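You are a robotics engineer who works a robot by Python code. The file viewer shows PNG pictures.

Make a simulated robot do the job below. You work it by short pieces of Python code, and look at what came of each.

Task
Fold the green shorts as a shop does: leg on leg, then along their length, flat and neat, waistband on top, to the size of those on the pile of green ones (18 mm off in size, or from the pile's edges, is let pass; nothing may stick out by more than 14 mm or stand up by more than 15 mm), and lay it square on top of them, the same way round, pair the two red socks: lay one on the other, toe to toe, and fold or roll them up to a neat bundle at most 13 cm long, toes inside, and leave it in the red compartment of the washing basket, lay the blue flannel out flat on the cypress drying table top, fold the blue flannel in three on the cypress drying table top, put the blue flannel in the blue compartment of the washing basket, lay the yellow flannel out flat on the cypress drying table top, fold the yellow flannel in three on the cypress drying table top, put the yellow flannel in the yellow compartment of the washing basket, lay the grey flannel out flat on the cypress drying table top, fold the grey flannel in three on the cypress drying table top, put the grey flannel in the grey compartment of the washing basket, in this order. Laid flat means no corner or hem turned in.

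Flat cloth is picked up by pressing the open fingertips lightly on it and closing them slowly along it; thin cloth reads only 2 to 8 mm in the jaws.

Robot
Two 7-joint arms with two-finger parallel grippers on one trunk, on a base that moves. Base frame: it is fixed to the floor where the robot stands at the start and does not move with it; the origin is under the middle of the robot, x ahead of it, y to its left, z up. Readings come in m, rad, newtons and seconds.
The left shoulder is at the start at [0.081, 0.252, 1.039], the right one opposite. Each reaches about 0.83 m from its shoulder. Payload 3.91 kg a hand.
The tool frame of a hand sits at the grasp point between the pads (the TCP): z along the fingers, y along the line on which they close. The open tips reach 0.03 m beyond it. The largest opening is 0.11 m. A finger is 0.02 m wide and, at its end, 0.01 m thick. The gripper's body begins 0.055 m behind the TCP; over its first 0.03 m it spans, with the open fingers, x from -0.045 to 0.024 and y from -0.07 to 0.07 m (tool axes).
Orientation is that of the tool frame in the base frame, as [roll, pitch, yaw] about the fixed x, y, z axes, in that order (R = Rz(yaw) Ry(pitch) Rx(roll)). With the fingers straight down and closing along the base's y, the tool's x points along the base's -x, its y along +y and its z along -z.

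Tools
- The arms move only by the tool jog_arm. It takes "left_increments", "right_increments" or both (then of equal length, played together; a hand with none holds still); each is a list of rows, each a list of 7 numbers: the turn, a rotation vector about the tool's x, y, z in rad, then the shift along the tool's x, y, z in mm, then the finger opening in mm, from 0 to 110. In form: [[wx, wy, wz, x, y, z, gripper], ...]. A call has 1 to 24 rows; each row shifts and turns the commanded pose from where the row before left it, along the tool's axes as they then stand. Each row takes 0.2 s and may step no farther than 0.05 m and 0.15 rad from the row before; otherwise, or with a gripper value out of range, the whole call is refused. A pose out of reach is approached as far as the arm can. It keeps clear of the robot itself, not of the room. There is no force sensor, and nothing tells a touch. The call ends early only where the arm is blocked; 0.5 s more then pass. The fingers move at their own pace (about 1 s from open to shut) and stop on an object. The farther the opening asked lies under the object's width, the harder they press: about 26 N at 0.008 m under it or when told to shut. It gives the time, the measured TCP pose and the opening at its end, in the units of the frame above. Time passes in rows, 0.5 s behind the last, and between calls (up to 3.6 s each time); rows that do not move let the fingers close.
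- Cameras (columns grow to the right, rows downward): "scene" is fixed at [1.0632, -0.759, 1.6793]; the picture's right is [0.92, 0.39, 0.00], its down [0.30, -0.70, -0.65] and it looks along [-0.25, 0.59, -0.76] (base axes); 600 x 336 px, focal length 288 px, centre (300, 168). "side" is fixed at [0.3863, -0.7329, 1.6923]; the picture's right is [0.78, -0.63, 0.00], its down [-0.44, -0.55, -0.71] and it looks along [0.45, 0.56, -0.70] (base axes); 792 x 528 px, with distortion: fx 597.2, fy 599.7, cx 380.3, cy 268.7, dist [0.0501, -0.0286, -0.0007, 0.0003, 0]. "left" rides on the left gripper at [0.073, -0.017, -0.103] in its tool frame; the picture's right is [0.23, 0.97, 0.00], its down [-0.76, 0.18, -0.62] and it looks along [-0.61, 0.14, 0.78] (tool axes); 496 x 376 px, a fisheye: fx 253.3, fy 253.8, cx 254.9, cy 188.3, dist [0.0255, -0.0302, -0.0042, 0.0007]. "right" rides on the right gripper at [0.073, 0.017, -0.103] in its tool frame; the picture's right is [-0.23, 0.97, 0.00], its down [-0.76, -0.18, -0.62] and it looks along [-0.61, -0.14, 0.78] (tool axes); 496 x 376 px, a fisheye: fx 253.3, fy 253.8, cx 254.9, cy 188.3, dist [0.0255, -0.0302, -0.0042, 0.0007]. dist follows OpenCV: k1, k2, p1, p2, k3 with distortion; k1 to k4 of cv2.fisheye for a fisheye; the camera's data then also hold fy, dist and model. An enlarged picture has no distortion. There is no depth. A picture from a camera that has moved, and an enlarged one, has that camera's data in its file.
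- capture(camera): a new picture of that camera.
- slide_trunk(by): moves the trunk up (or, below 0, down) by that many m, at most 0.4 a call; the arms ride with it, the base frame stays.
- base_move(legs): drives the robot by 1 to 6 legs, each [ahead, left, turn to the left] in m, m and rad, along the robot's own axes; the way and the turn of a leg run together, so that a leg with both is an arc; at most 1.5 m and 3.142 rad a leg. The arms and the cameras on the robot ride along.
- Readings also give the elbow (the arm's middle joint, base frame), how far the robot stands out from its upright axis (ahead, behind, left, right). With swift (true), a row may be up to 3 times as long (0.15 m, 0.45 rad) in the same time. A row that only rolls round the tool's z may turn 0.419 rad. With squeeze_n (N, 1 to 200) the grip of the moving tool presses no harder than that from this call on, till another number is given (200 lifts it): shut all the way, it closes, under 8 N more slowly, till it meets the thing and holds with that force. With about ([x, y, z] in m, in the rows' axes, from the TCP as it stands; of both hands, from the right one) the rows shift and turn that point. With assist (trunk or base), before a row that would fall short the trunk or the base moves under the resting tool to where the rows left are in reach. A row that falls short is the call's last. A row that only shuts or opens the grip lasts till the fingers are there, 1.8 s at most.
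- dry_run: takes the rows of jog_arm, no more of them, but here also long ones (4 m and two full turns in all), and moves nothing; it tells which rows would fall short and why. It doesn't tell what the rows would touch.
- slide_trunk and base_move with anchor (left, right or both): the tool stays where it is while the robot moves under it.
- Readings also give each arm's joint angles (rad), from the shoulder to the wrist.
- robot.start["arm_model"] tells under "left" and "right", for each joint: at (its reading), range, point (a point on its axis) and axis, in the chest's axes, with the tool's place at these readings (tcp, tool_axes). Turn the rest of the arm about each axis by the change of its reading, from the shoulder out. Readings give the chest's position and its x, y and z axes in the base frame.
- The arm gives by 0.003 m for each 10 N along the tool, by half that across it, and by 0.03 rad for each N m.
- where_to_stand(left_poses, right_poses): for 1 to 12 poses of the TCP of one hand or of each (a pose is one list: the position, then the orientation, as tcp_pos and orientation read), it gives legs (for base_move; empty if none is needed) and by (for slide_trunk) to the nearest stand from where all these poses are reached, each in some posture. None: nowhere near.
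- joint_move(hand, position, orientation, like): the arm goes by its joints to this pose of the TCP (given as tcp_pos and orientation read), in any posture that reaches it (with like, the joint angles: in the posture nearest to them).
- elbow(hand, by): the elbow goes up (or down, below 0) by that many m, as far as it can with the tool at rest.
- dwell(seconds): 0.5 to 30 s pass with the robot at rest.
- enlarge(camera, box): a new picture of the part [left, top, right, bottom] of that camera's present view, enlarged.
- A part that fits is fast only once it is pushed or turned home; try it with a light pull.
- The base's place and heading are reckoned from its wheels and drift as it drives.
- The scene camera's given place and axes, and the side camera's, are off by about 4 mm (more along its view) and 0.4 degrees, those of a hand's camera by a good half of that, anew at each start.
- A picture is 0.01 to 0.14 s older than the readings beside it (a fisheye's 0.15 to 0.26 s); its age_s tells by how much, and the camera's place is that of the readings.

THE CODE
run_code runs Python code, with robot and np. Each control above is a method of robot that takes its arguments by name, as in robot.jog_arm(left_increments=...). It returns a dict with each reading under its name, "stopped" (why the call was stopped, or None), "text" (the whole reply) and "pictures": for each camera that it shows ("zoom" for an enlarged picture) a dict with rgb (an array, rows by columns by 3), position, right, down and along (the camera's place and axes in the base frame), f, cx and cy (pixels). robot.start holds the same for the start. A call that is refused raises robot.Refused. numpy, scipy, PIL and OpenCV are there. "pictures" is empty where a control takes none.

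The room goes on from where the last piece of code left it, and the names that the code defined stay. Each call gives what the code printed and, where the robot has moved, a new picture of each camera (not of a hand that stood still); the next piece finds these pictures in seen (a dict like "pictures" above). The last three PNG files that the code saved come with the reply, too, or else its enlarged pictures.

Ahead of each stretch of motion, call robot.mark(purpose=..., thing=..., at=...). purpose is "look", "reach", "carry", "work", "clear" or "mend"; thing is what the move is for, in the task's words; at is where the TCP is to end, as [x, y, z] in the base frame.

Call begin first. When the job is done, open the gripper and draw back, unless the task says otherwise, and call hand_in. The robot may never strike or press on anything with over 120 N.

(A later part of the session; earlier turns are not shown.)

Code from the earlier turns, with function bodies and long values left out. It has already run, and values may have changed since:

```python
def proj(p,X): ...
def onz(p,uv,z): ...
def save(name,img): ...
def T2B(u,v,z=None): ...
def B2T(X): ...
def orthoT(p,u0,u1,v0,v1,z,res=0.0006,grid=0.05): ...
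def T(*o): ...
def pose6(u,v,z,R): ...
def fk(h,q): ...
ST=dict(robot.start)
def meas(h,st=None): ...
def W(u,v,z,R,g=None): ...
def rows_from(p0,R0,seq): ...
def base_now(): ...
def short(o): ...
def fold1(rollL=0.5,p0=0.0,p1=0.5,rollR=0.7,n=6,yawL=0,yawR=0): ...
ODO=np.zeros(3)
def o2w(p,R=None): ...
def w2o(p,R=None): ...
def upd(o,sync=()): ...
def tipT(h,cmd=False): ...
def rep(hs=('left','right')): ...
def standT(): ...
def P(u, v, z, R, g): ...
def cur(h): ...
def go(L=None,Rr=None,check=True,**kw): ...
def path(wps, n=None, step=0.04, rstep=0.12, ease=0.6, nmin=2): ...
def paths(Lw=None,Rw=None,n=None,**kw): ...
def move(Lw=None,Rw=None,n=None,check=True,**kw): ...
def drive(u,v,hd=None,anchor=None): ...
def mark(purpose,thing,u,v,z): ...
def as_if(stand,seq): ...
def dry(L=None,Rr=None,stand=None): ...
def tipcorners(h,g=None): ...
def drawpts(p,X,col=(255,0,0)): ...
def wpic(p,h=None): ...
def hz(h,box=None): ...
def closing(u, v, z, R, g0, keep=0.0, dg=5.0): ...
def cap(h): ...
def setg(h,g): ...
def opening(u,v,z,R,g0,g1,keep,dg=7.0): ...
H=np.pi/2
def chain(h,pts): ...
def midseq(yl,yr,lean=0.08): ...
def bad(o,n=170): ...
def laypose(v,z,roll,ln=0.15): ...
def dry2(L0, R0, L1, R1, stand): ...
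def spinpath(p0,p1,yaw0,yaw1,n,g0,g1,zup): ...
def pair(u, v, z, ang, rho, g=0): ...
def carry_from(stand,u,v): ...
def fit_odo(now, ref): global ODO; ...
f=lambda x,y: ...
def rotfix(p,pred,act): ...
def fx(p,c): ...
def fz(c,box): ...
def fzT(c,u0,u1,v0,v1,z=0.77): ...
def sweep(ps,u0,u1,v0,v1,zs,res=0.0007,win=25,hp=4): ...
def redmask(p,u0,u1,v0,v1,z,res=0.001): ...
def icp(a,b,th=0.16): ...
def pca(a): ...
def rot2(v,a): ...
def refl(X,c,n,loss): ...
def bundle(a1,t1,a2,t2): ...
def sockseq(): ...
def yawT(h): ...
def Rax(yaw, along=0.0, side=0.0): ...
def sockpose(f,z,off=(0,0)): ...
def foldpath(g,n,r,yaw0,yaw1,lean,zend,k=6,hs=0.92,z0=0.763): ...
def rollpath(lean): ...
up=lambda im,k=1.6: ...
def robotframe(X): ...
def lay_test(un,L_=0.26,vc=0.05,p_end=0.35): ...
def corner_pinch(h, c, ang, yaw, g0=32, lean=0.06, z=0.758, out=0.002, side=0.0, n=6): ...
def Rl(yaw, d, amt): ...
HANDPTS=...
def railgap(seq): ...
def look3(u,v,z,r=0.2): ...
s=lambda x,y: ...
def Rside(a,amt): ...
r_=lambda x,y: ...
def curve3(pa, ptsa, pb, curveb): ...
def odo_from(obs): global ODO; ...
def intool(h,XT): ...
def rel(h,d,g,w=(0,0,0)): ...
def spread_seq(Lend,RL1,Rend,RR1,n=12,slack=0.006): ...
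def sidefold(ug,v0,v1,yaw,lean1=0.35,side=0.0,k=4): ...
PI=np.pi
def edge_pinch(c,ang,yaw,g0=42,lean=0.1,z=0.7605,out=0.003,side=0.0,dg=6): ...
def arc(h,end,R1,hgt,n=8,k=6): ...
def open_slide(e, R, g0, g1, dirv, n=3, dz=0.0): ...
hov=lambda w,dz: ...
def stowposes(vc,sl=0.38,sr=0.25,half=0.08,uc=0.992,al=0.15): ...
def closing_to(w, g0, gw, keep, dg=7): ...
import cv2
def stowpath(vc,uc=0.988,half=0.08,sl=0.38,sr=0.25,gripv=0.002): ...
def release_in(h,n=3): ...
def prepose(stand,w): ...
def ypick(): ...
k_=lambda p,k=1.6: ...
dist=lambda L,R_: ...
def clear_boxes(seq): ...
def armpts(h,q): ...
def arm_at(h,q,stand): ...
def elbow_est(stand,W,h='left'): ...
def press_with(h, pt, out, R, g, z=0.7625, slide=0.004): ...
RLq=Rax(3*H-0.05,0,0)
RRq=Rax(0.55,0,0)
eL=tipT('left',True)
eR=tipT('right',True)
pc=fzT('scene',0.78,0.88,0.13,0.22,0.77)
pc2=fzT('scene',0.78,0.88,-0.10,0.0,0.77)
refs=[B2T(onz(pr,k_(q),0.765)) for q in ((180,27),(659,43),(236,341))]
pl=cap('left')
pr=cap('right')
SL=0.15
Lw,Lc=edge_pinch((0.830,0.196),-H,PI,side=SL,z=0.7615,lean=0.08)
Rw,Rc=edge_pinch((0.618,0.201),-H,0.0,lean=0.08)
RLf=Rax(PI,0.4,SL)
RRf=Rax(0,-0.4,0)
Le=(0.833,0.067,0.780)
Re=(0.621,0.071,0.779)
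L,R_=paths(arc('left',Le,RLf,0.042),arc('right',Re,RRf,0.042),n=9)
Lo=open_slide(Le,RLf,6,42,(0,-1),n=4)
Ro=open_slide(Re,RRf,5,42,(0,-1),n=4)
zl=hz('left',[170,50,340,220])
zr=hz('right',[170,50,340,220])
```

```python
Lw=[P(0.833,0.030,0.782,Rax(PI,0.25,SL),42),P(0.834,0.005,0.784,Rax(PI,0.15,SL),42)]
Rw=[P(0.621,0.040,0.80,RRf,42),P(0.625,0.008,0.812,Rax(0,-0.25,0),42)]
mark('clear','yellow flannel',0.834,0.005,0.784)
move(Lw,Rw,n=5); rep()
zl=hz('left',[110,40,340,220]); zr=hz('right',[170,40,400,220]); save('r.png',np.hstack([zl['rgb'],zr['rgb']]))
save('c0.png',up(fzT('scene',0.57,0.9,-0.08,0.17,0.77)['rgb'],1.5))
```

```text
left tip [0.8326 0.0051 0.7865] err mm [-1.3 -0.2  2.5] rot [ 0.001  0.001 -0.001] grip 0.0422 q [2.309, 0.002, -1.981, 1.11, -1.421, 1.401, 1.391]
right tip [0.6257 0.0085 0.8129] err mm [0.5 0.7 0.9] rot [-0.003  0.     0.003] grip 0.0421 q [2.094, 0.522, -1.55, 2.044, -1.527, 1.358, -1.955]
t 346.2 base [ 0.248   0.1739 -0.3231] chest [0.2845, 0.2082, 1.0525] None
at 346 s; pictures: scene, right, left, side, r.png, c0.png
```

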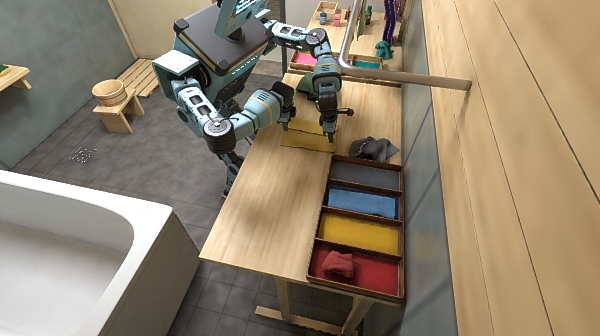

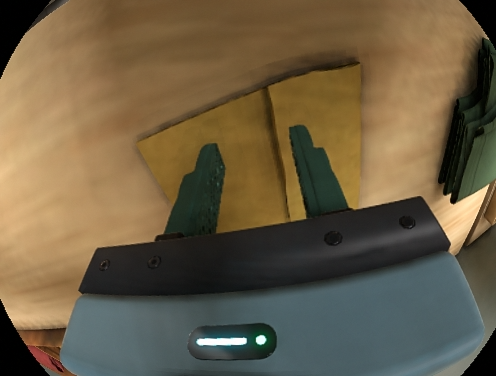

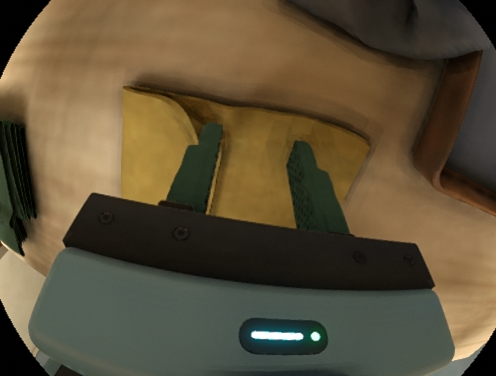

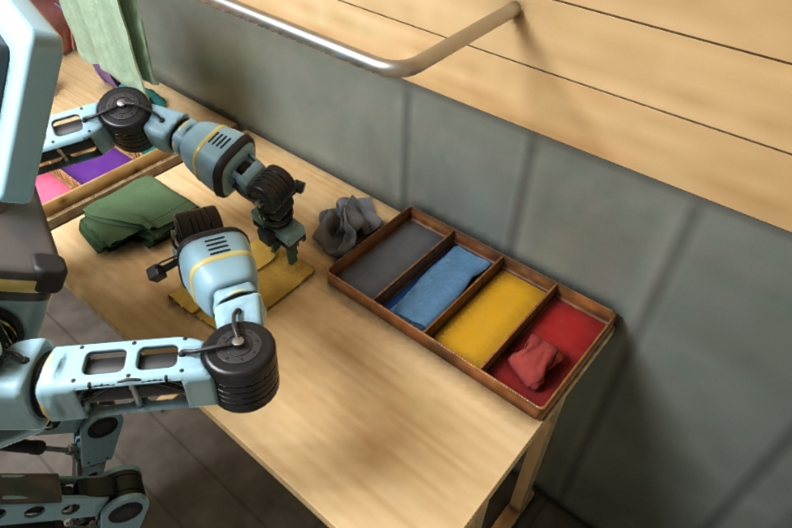

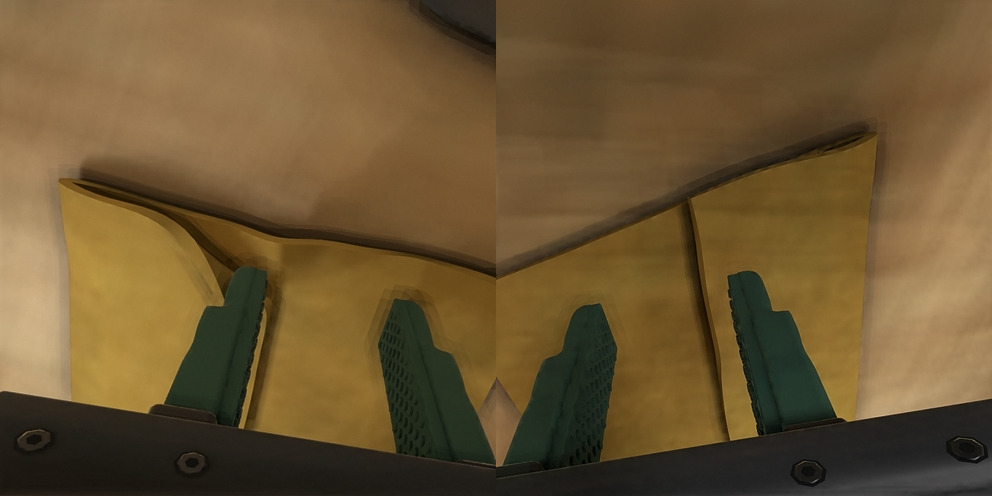

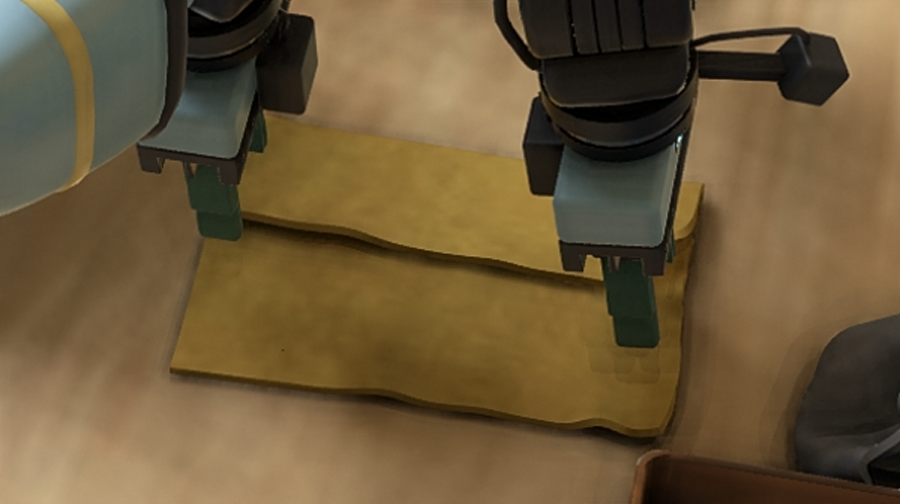

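```python
Lw,Lc=edge_pinch((0.836,-0.071),H,PI,side=0.2,z=0.762,lean=0.08); Rw,Rc=edge_pinch((0.631,-0.072),H,0.0)
L,R_=paths([P(0.835,-0.025,0.79,Rax(PI,0.12,0.17),42),hov(Lw[0],0.025)],[hov(Rw[0],0.028)],n=4)
print(clear_boxes(L+Lw+Lc),bad(dry(L+Lw+[Lc[-1]],R_+Rw+[Rc[-1]])))
mark('reach','yellow flannel',0.836,-0.053,0.81)
go(L,R_); rep()
pl=cap('left'); pr=cap('right')
save('l.png',np.hstack([orthoT(pl,0.57,0.9,-0.11,0.16,0.766),orthoT(pr,0.57,0.9,-0.11,0.16,0.766)]))
zl=hz('left',[70,40,320,220]); save('r.png',up(zl['rgb'],1.4))
pc=fzT('scene',0.57,0.9,-0.08,0.17,0.77); save('c0.png',up(pc['rgb'],1.5))
```

```text
{'pile': 0.216, 'basket': 0.016} {}
left tip [ 0.8359 -0.053   0.8096] err mm [0.  0.  0.6] rot [-0.002  0.005  0.003] grip 0.0422 q [2.304, -0.138, -1.939, 0.911, -1.424, 1.393, 1.351]
right tip [ 0.6311 -0.0533  0.8118] err mm [-0.   0.7  1.2] rot [ 0.001  0.003 -0.   ] grip 0.0421 q [2.154, 0.595, -1.599, 2.032, -1.538, 1.457, -2.033]
t 347.4 base [ 0.248   0.1739 -0.3231] chest [0.2845, 0.2081, 1.0523] None
at 347 s; pictures: scene, right, left, side, l.png, r.png, c0.png
```

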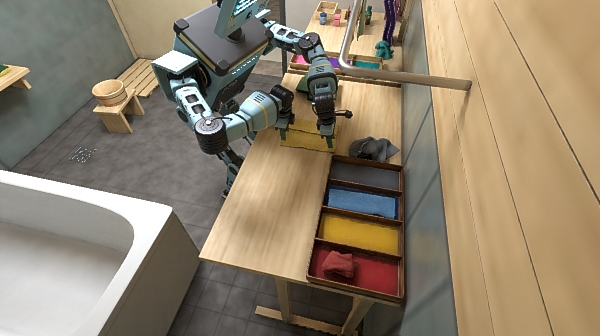

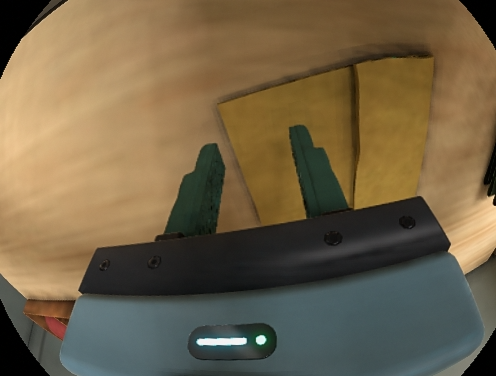

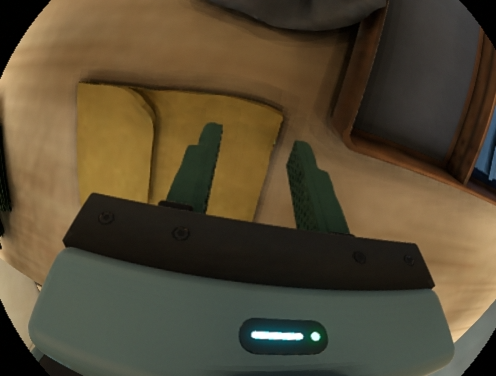

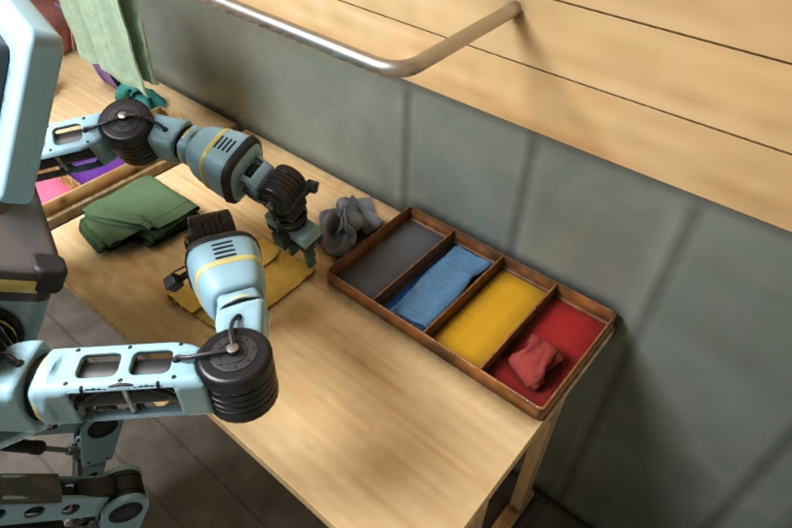

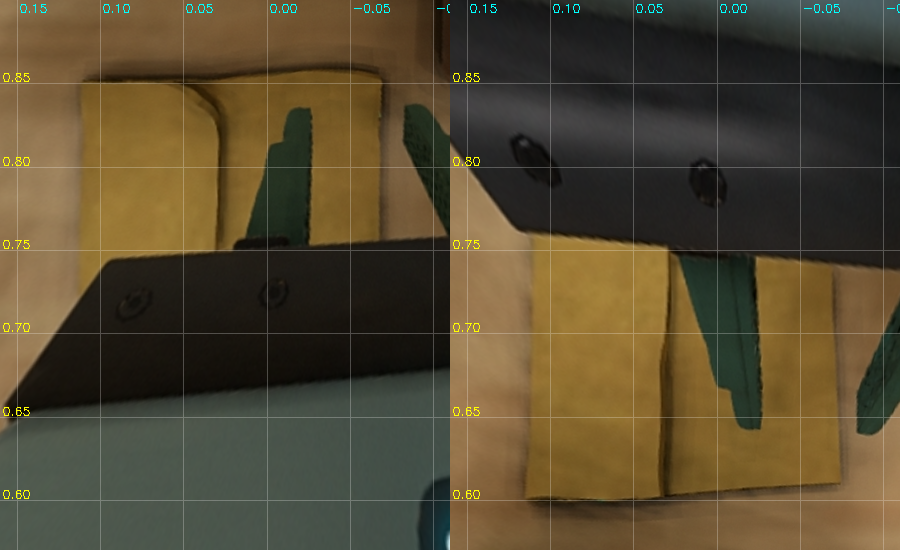

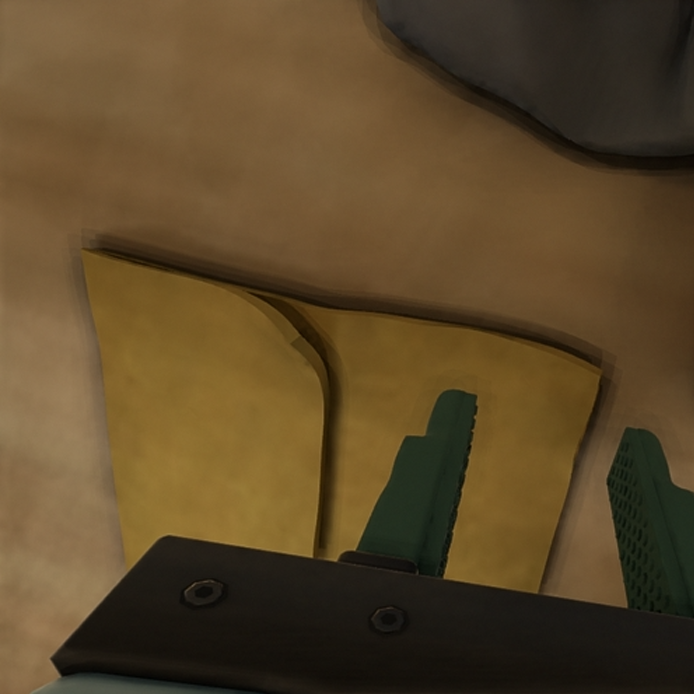

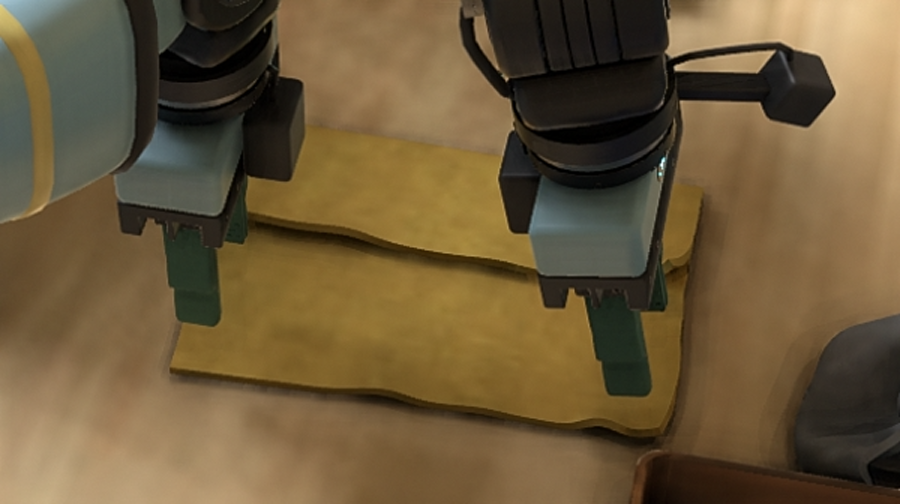

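```python
print(T((zl,k_((291,345),1.4)),(pc,k_((672,259),1.5))))
Rq=Rax(PI,0.0,0.12)
L=path([cur('left'),P(0.833,0.005,0.808,Rq,42),P(0.833,0.026,0.795,Rq,42),P(0.835,0.021,0.779,Rq,42),P(0.845,0.009,0.7685,Rq,42)],n=8,ease=0.4)
L+=[L[-1]]*8
Lw,Lc=edge_pinch((0.838,-0.069),H,PI,side=0.2,z=0.762,lean=0.08); Rw,Rc=edge_pinch((0.627,-0.073),H,0.0)
L+=path([L[-1],P(0.845,0.005,0.79,Rq,42),hov(Lw[0],0.008)],n=5)
print(bad(dry(L,None)))
mark('mend','yellow flannel',0.845,0.009,0.7685)
go(L,None); rep()
zl=hz('left',[40,40,320,220]); save('r.png',up(zl['rgb'],1.4))
pc=fzT('scene',0.57,0.9,-0.08,0.17,0.77); save('c0.png',up(pc['rgb'],1.5))
```

```text
(array([0.841 , 0.032 , 0.7868]), [0.0007, 0.0007])
{}
left tip [ 0.8382 -0.0503  0.7928] err mm [0.1 0.8 0.8] rot [-0.003  0.001 -0.   ] grip 0.0422 q [2.281, -0.131, -1.957, 0.92, -1.438, 1.363, 1.354]
right tip [ 0.6312 -0.0529  0.8119] err mm [-0.   1.2  1.4] rot [-0.001  0.004  0.001] grip 0.0421 q [2.154, 0.593, -1.597, 2.032, -1.538, 1.457, -2.032]
t 352.0 base [ 0.248   0.1739 -0.3231] chest [0.2844, 0.2084, 1.0511] None
at 352 s; pictures: scene, left, side, r.png, c0.png
```

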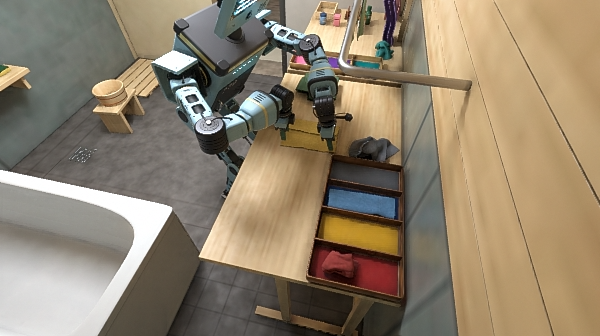

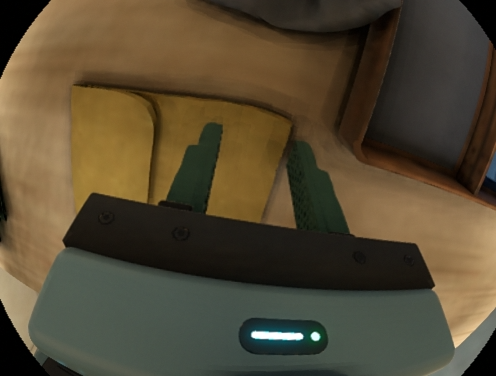

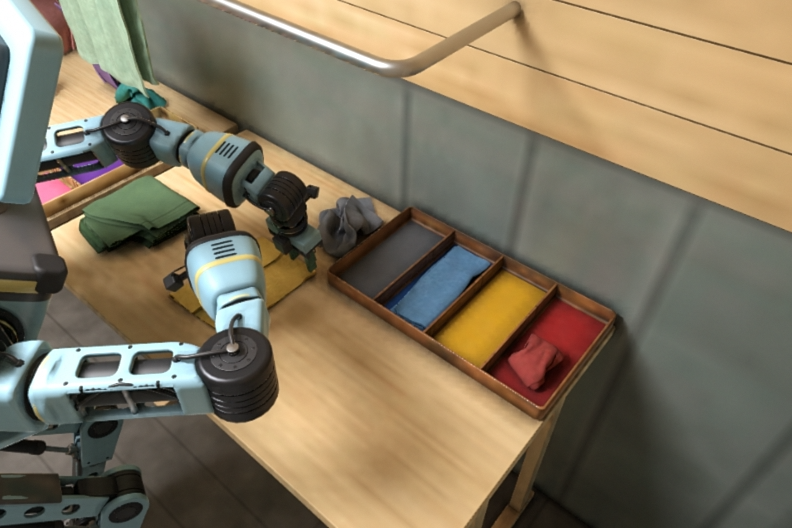

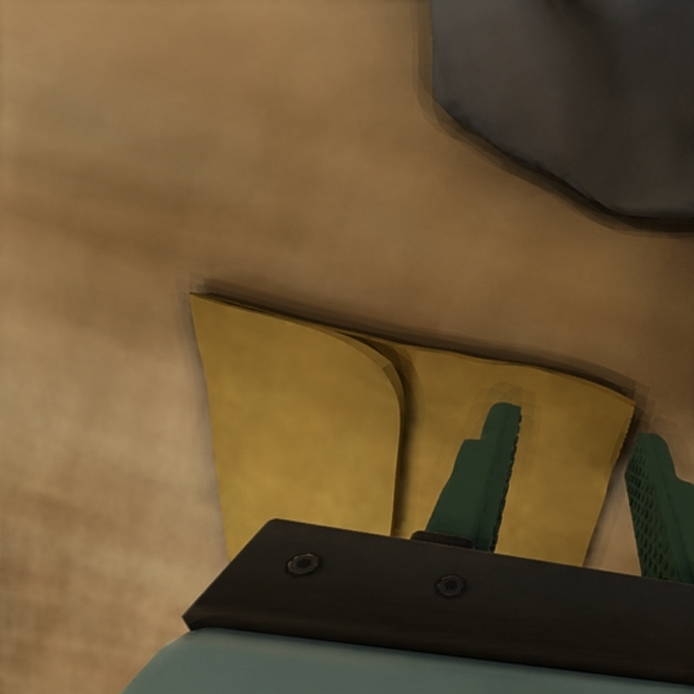

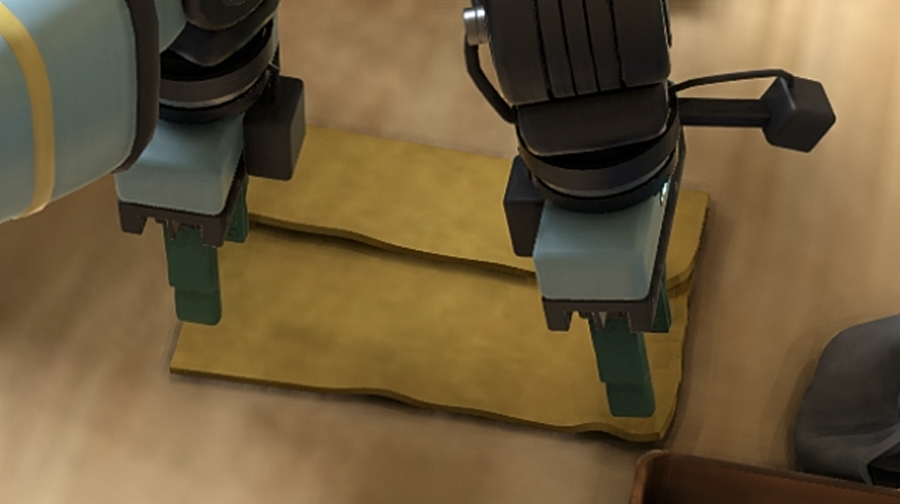

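```python
Lw,Lc=edge_pinch((0.838,-0.070),H,PI,side=0.2,z=0.762,lean=0.09); Rw,Rc=edge_pinch((0.627,-0.073),H,0.0)
L,R_=paths(Lw[1:],Rw[1:],n=3)
mark('reach','yellow flannel',0.838,-0.052,0.762)
go(L+Lc,R_+Rc); rep()
assert ST['left_grip_width']>0.002 and ST['right_grip_width']>0.002
RLf=Rax(PI,-0.38,0.2); RRf=Rax(0,0.33,0)
Le=(0.836,0.068,0.786); Re=(0.620,0.071,0.785)
L,R_=paths(arc('left',Le,RLf,0.044),arc('right',Re,RRf,0.044),n=9)
Lo=open_slide(Le,RLf,6,42,(0,1),n=4); Ro=open_slide(Re,RRf,5,42,(0,1),n=4)
print(bad(dry(L+Lo,R_+Ro)),clear_boxes(L+Lo),clear_boxes(R_+Ro))
mark('work','yellow flannel',*Le)
go(L,R_); rep()
mark('clear','yellow flannel',0.836,0.085,0.79)
go(Lo,Ro); rep(); print(arm_at('left',ST['left_joint angles'],standT())[[3,4,5]].round(3).tolist())
zl=hz('left',[170,50,340,220]); zr=hz('right',[170,50,340,220]); save('r.png',np.hstack([zl['rgb'],zr['rgb']]))
save('c0.png',up(fzT('scene',0.57,0.9,-0.03,0.15,0.77)['rgb'],1.5))
```

```text
left tip [ 0.8354 -0.0355  0.7657] err mm [-1.8 -2.7  2. ] rot [-0.008 -0.    -0.002] grip 0.0063 q [2.251, -0.084, -1.984, 1.0, -1.471, 1.318, 1.396]
right tip [ 0.6282 -0.0357  0.7634] err mm [1.  0.6 1. ] rot [ 0.002 -0.003 -0.   ] grip 0.0064 q [2.077, 0.548, -1.667, 2.026, -1.651, 1.384, -1.986]
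t 354.5 base [ 0.248   0.1739 -0.3231] chest [0.2837, 0.2085, 1.0507] None
{} {'pile': 0.083, 'basket': 0.058} {'pile': 0.083, 'basket': 0.176}
left tip [0.8356 0.0678 0.7852] err mm [-0.3 -0.2 -0.8] rot [-0.003  0.001  0.002] grip 0.0061 q [2.33, 0.555, -1.965, 1.738, -1.672, 0.857, 1.564]
right tip [0.6184 0.0721 0.786 ] err mm [-1.9  0.7  1. ] rot [ 0.002 -0.005 -0.004] grip 0.006 q [2.22, -0.044, -1.763, 1.801, -1.576, 1.696, -1.623]
t 356.8 base [ 0.248   0.1739 -0.3231] chest [0.2837, 0.2082, 1.0502] None
left tip [0.8365 0.0832 0.7906] err mm [ 0.8 -1.   0.1] rot [-0.003  0.001  0.002] grip 0.0416 q [2.34, 0.604, -1.963, 1.773, -1.669, 0.864, 1.548]
right tip [0.618  0.0895 0.7892] err mm [-2.   0.5  0.6] rot [ 0.     0.005 -0.003] grip 0.0419 q [2.218, -0.093, -1.749, 1.754, -1.555, 1.71, -1.623]
t 358.0 base [ 0.248   0.1739 -0.3231] chest [0.2838, 0.2082, 1.0502] None
[[0.729, 0.453, 1.081], [0.77, 0.362, 1.053], [0.794, 0.165, 0.99]]
at 358 s; pictures: scene, right, left, side, r.png, c0.png
```

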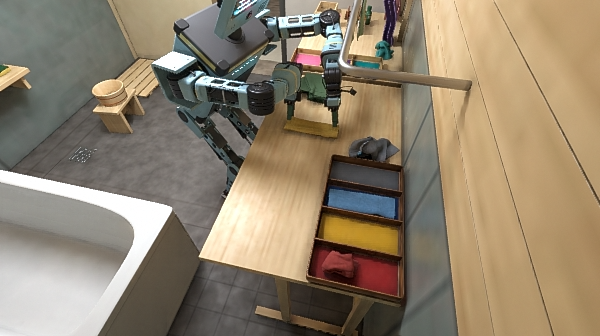

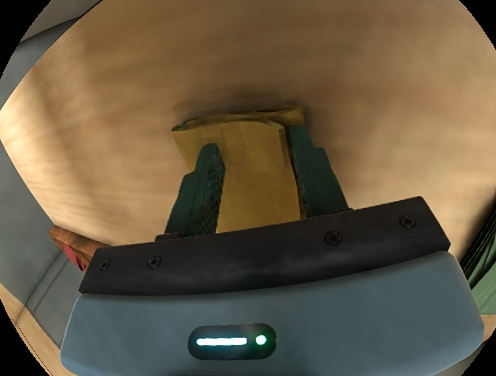

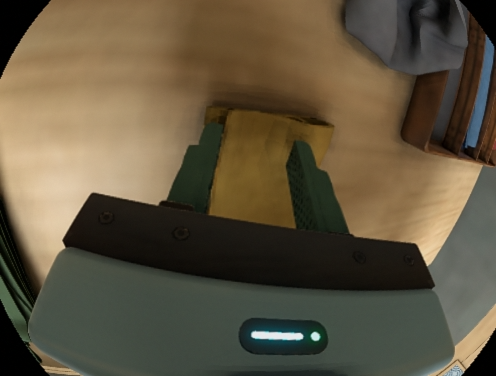

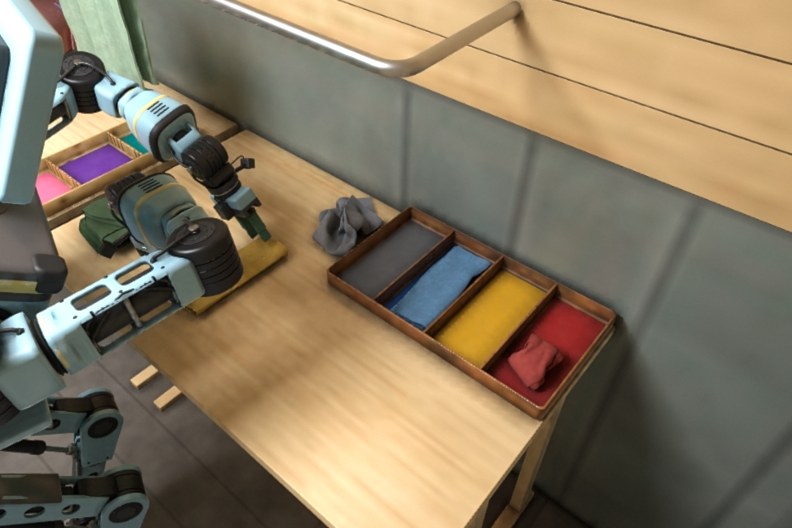

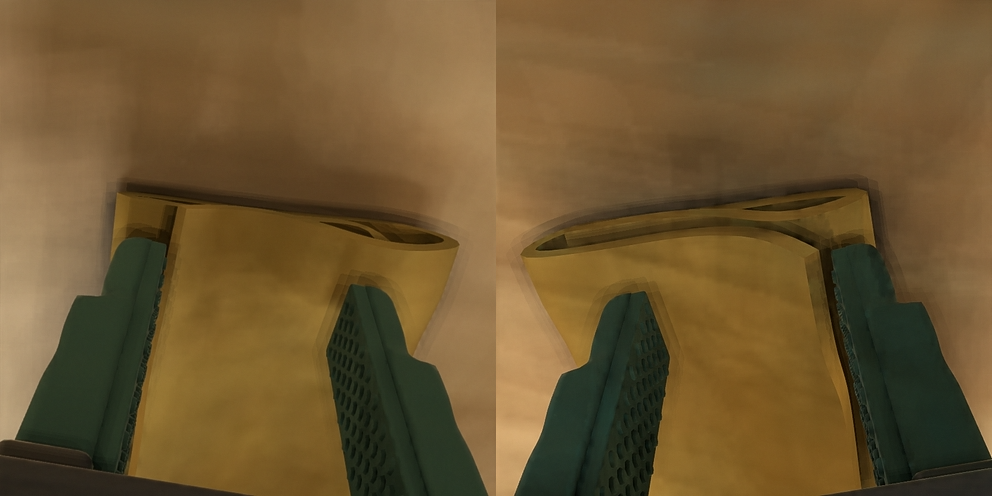

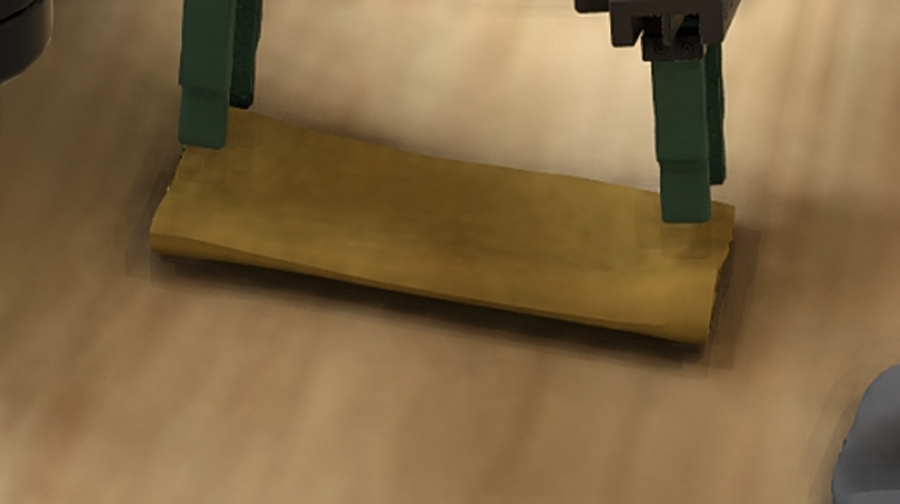

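```python
Lw=[P(0.834,0.10,0.815,RLf,46),P(0.81,0.097,0.85,Rax(PI,-0.2,0.27),52)]
Rw=[P(0.620,0.104,0.815,RRf,46),P(0.645,0.097,0.85,Rax(0,0.2,-0.12),52)]
print(bad(dry(*paths(Lw,Rw,n=5))))
mark('clear','yellow flannel',0.81,0.097,0.85)
move(Lw,Rw,n=5); upd(robot.dwell(seconds=1.0)); rep()
pl=cap('left'); pr=cap('right')
save('l.png',np.hstack([orthoT(pl,0.57,0.9,-0.05,0.18,0.772),orthoT(pr,0.57,0.9,-0.05,0.18,0.772)]))
pc=fzT('scene',0.59,0.87,0.0,0.13,0.77); save('c.png',up(pc['rgb'],1.5))
for st in [(0.37,-0.07,-0.75),(0.36,-0.08,-0.7),(0.37,-0.08,-0.68),(0.37,-0.06,-0.8)]:
    Lw,Rw=stowpath(-0.435); print(st,bad(dry(Lw,Rw,stand=st),150))
```

```text
{}
left tip [0.8096 0.0972 0.8516] err mm [-0.6  0.1  1.6] rot [ 0.    -0.004 -0.002] grip 0.0516 q [2.515, 0.545, -1.963, 1.878, -1.632, 1.105, 1.67]
right tip [0.6446 0.0974 0.8507] err mm [-0.5  0.2  0.7] rot [ 0.003 -0.001 -0.   ] grip 0.052 q [2.299, -0.017, -1.62, 1.813, -1.578, 1.677, -1.646]
t 360.9 base [ 0.248   0.1739 -0.3231] chest [0.2829, 0.2077, 1.0533] None
(0.37, -0.07, -0.75) {}
(0.36, -0.08, -0.7) {}
(0.37, -0.08, -0.68) {}
(0.37, -0.06, -0.8) {'right': 'row 2, 3, 4 (row 2: joint 7 at its end (1 is at the shoulder); short by 0.008 m and 0.0 rad; no clear posture reaches the last pose from here; it does'}
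at 361 s; pictures: scene, right, left, side, l.png, c.png
```

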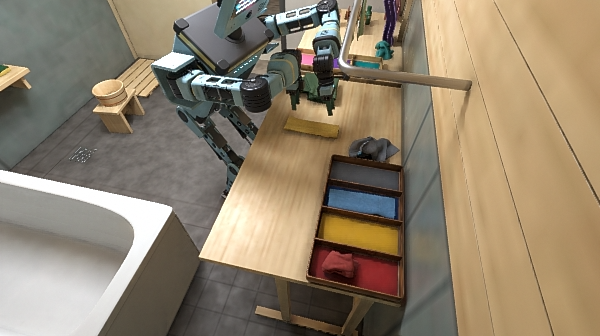

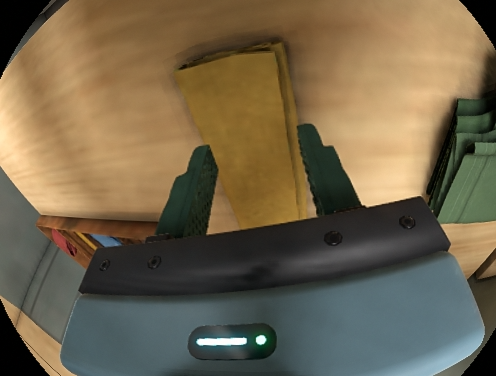

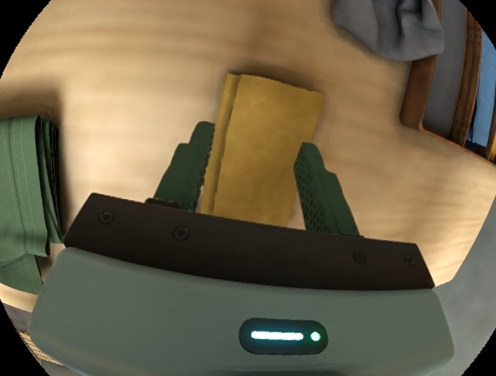

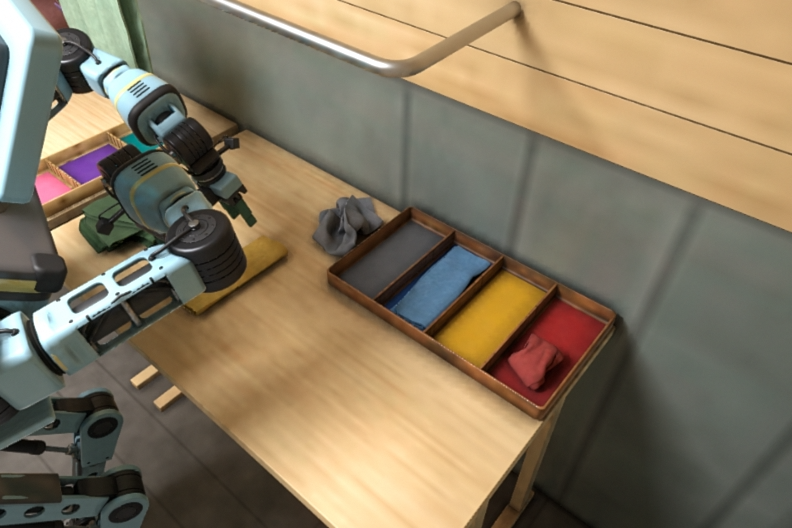

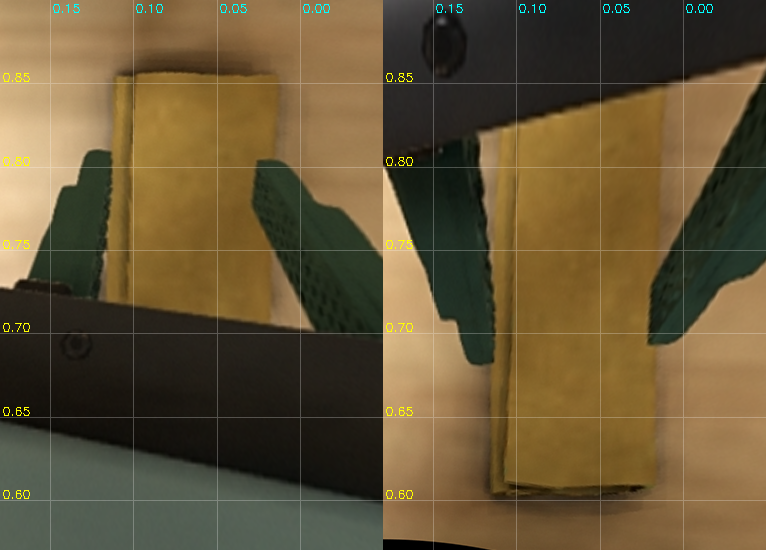

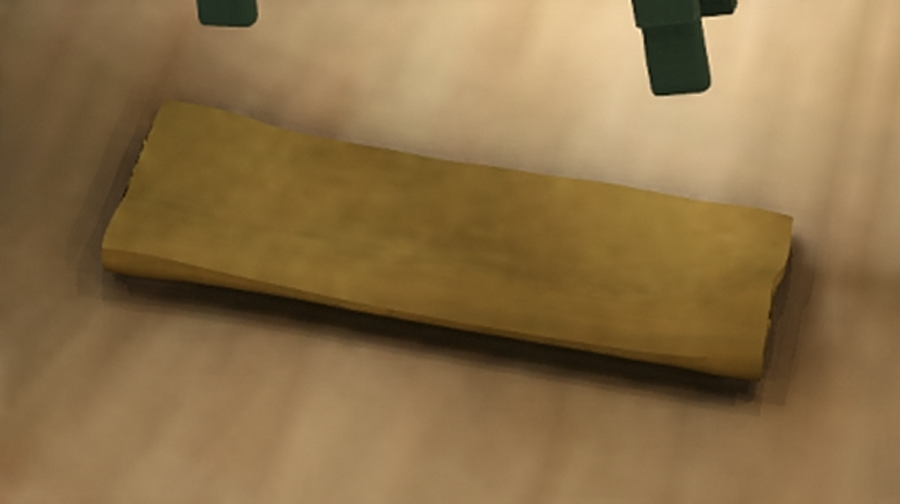

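```python
Lw,_=edge_pinch((0.810,0.111),-H,PI,g0=54,lean=0.18,z=0.7698,side=0.27,dg=7)
Rw,_=edge_pinch((0.649,0.114),-H,0.0,g0=54,lean=0.18,z=0.7678,side=-0.15,dg=7)
Lc=closing_to(Lw[1],54,16,1); Rc=closing_to(Rw[1],54,16,-1)
L,R_=paths(Lw,Rw,n=5)
print(bad(dry(L+Lc,R_+Rc)))
mark('reach','yellow flannel',0.81,0.07,0.772)
go(L+Lc,R_+Rc); rep()
assert ST['left_grip_width']>0.008 and ST['right_grip_width']>0.008
eL=tipT('left',True); eR=tipT('right',True)
Lw=[P(eL[0]+0.002,eL[1]-0.004,0.81,cur('left')[1],0),P(0.845,0.062,0.895,Rax(PI+0.08,-0.1,0.32),0)]
Rw=[P(eR[0]+0.003,eR[1]-0.006,0.809,cur('right')[1],0),P(0.686,0.048,0.895,Rax(0.08,0.1,-0.2),0)]
mark('carry','yellow flannel',0.845,0.062,0.895)
move(Lw,Rw,n=6); rep()
zl=hz('left',[140,20,370,250]); zr=hz('right',[140,20,370,250]); save('r.png',np.hstack([zl['rgb'],zr['rgb']]))
pc=fzT('scene',0.62,0.92,0.0,0.12,0.86); save('c.png',up(pc['rgb'],1.5))
```

```text
{}
left tip [0.8086 0.0678 0.7743] err mm [-0.6 -0.6  1.2] rot [-0.003  0.006 -0.003] grip 0.0101 q [2.375, 0.424, -2.018, 1.778, -1.752, 1.031, 1.745]
right tip [0.6492 0.0713 0.7732] err mm [0.2 0.3 1.9] rot [-0.005 -0.006 -0.001] grip 0.0089 q [2.192, 0.056, -1.758, 1.876, -1.761, 1.557, -1.628]
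t 369.3 base [ 0.248   0.1739 -0.3231] chest [0.2831, 0.2077, 1.05] None
left tip [0.8472 0.0628 0.894 ] err mm [ 1.8  1.3 -1. ] rot [-0.002 -0.002 -0.001] grip 0.0093 q [2.566, 0.356, -1.936, 1.611, -1.524, 1.258, 1.634]
right tip [0.6863 0.0483 0.8978] err mm [0.4 0.4 2.8] rot [-0.002  0.003  0.002] grip 0.008 q [2.356, 0.187, -1.553, 1.847, -1.585, 1.606, -1.89]
t 371.0 base [ 0.248   0.1739 -0.3231] chest [0.2832, 0.2078, 1.0503] None
at 371 s; pictures: scene, right, left, side, r.png, c.png
```

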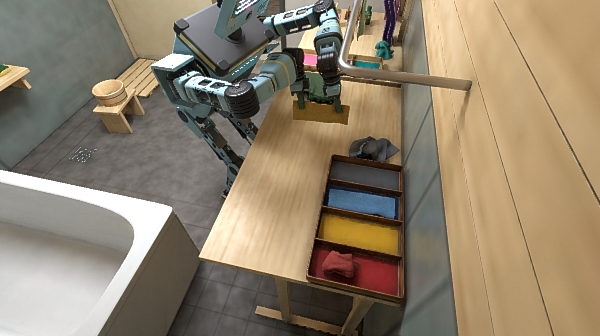

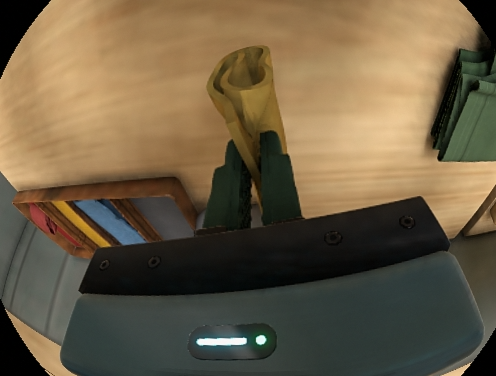

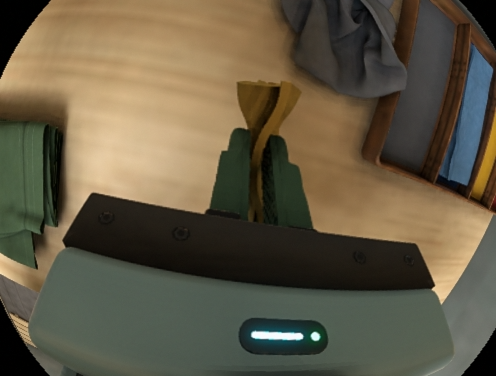

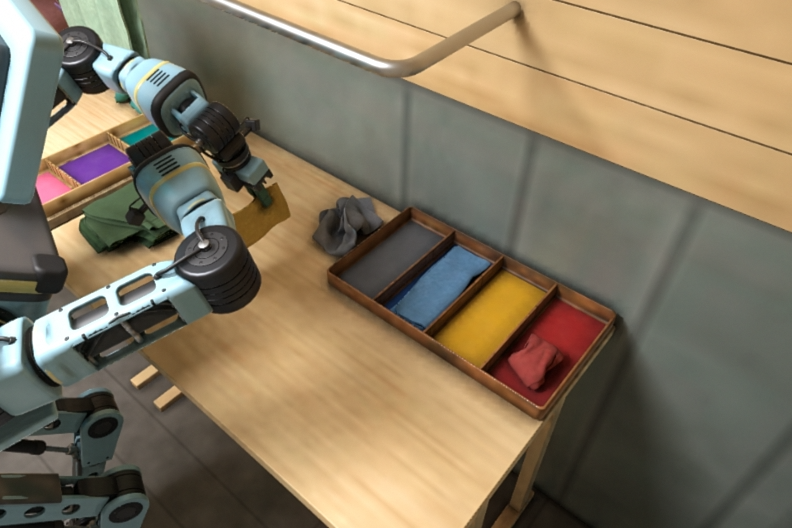

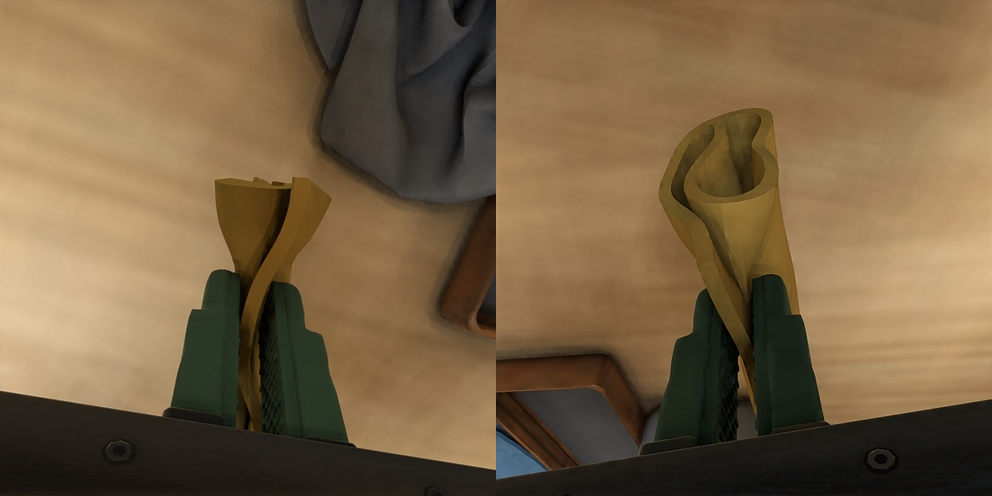

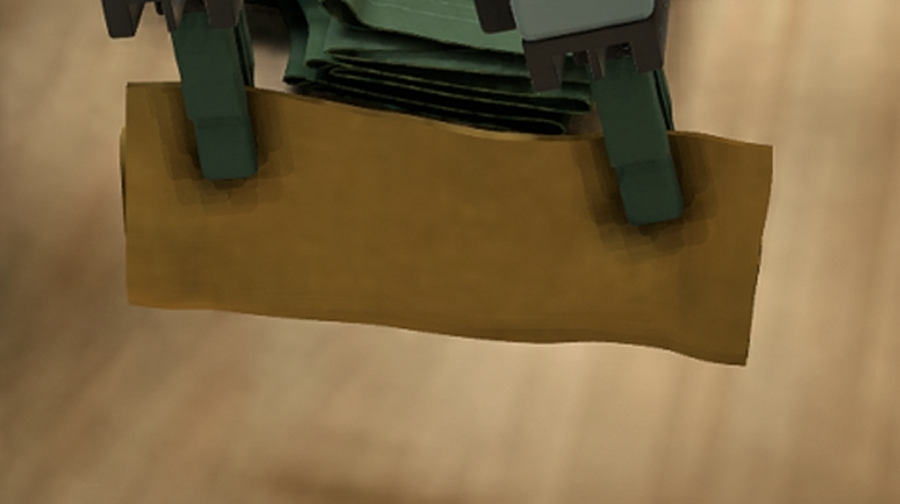

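```python
mark('carry','yellow flannel',0.88,-0.40,0.895)
drive(0.37,-0.075,-0.70); rep()
pl=cap('left'); pr=cap('right')
save('l.png',orthoT(pl,0.8,1.17,-0.66,-0.16,0.795))
z1=fzT('scene',0.68,0.95,-0.47,-0.3,0.87); im=z1['rgb'].copy()
for h in ('left','right'):
    for q in np.atleast_2d(proj(z1,np.array(tipcorners(h)))): cv2.circle(im,(int(round(q[0])),int(round(q[1]))),1,(255,0,0),-1)
save('c.png',up(im,1.6))
```

```text
STOPPED time_s: 377.9
left_tcp_pos: [0.9715, -0.1709, 0.9229]
left_orientation: [3.044, -0.316, -0.014]
left_grip_width: 0.0093
left_joint angles: [2.564, 0.349, -1.936, 1.602, -1.518, 1.267, 1.641]
left_elbow: [0.8881, 0.1512, 1.1559]
right_tcp_pos: [0.8142, -0.1652, 0.9258]
right_orientation: [-3.038, 0.199, 3.111]
right_grip_width: 0.0077
right_joint angles: [2.356, 0.185, -1.553, 1.847, -1.587, 1.606, -1.89]
right_elbow: [0.6401, -0.4208, 1.1042]
trunk travel left (down, up): [-0.301, 0.213]
robot x, y, heading: [0.402, 0.0102, -0.443]
stands out: [0.638, 0.315, 0.413, 0.337]
chest position: [0.4572, -0.0178, 1.0503]
chest axes: [[0.7516, -0.3597, -0.553], [0.4317, 0.902, 0.0], [0.4988, -0.2387, 0.8332]]
stopped in leg 1: the robot was blocked (the scanner: something stands in the base's way); the commanded pose is now the measured one
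left tip [ 0.8894 -0.3887  0.8945] err mm [0. 0. 0.] rot [0. 0. 0.] grip 0.0093 q [2.564, 0.349, -1.936, 1.602, -1.518, 1.267, 1.641]
right tip [ 0.7349 -0.3439  0.8965] err mm [0. 0. 0.] rot [0. 0. 0.] grip 0.0077 q [2.356, 0.185, -1.553, 1.847, -1.587, 1.606, -1.89]
t 377.9 base [ 0.3736 -0.068  -0.6911] chest [0.4572, -0.0178, 1.0503] stopped in leg 1: the robot was blocked (the scanner: something stands in the base's way); the commanded pose is now the measured one
at 378 s; pictures: scene, right, left, side, l.png, c.png
```

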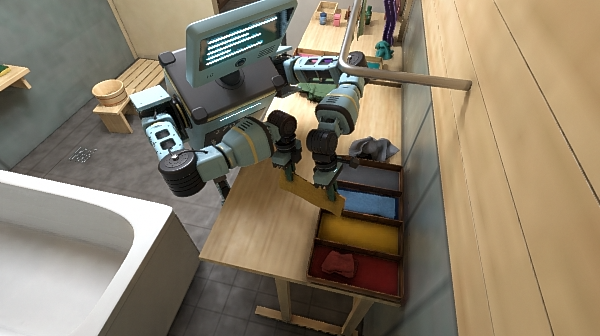

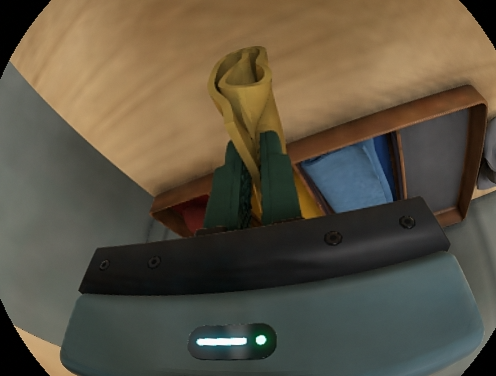

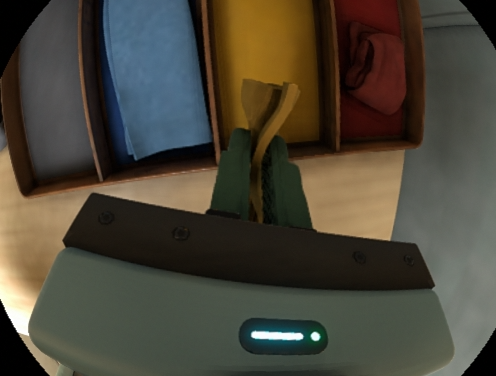

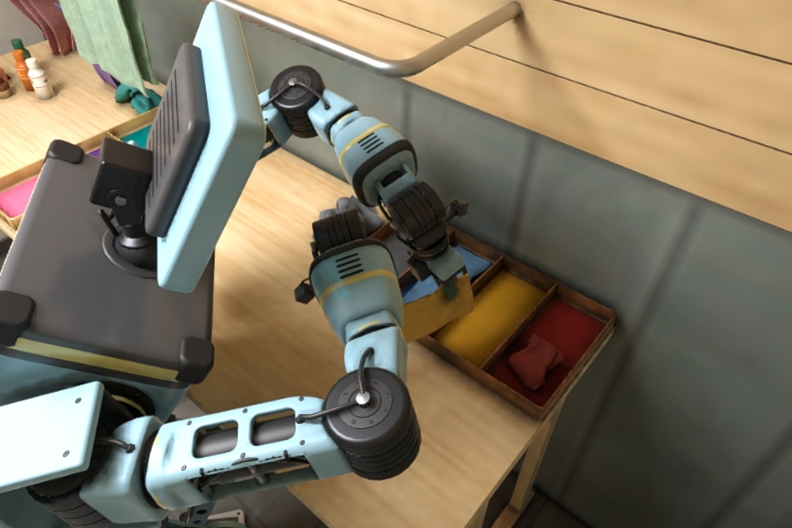

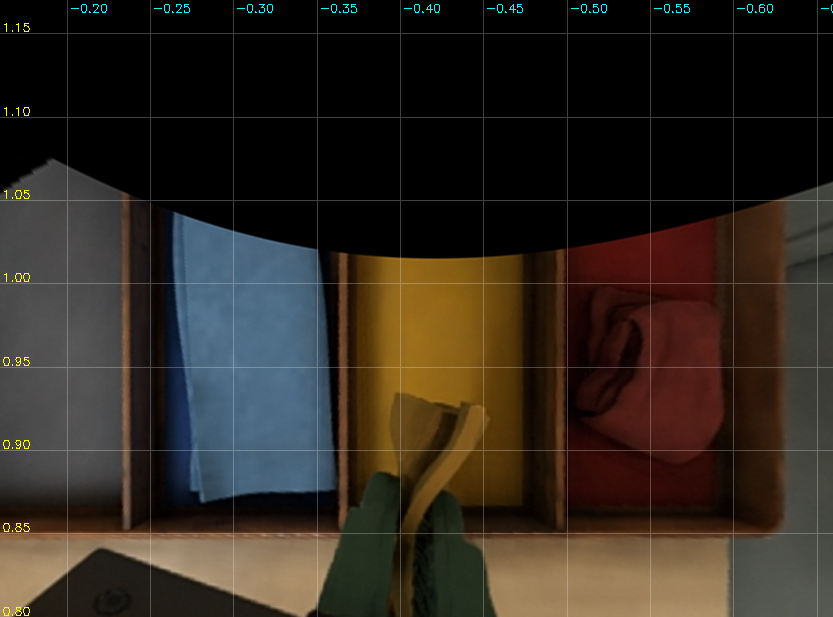

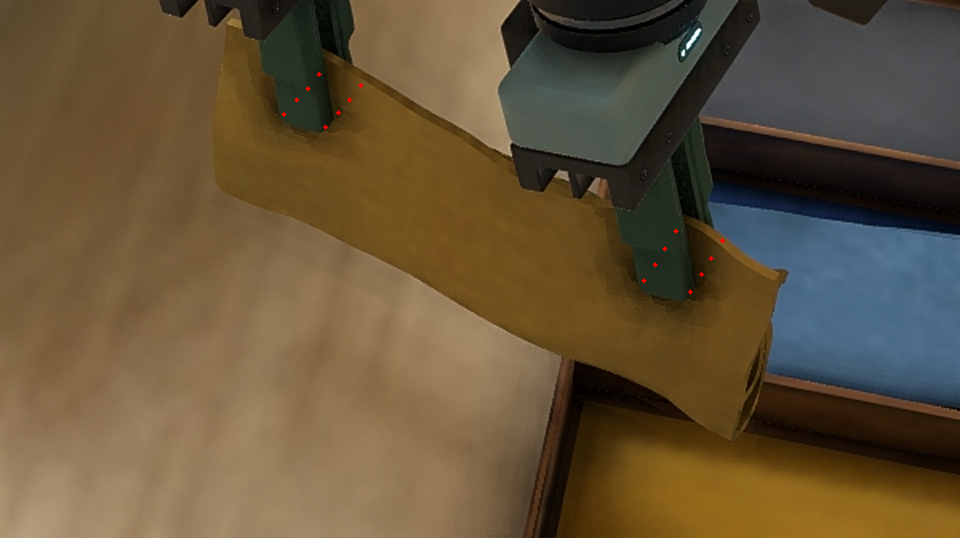

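```python
ODO=ODO+np.r_[T2B(0,-0.004,0)[:2],0]; ST['stopped']=None
Lw,Rw=stowpath(-0.435,uc=0.989,gripv=0.011)
Lw[1]=hov(Lw[1],0.005); Rw[1]=hov(Rw[1],0.005); Lw[2]=hov(Lw[2],0.003); Rw[2]=hov(Rw[2],0.003)
L,R_=paths(Lw[:2],Rw[:2],n=8); L+=path(Lw[1:],n=5,ease=0.3); R_+=path(Rw[1:],n=5,ease=0.3)
b_=bad(dry(L,R_),300); print(b_, max(B2T(p+HANDPTS@R.T)[:,0].max() for p,R,g in L), dist(L,R_))
assert not b_
mark('carry','yellow flannel',1.069,-0.424,0.787)
go(L,R_); rep()
zl=hz('left',[140,20,370,250]); zr=hz('right',[140,20,370,250]); save('r.png',np.hstack([zl['rgb'],zr['rgb']]))
pc=fzT('scene',0.84,1.14,-0.51,-0.36,0.79); save('c.png',up(pc['rgb'],1.5))
```

```text
{'left ': 'row 8 (row 8: the arm is stretched; short by 0.007 m and 0.0 rad; another posture of the arm reaches the last pose; with assist the robot looks for a place from which the rows are in reach)'} 1.107935674297977 [0.161, 0.161, 0.162, 0.163, 0.163, 0.162, 0.161, 0.16, 0.16, 0.16, 0.16, 0.16, 0.16]
Traceback (most recent call last):
  File "code167", line 6, in <module>
    assert not b_
           ^^^^^^
AssertionError
at 378 s; pictures: scene, side
```

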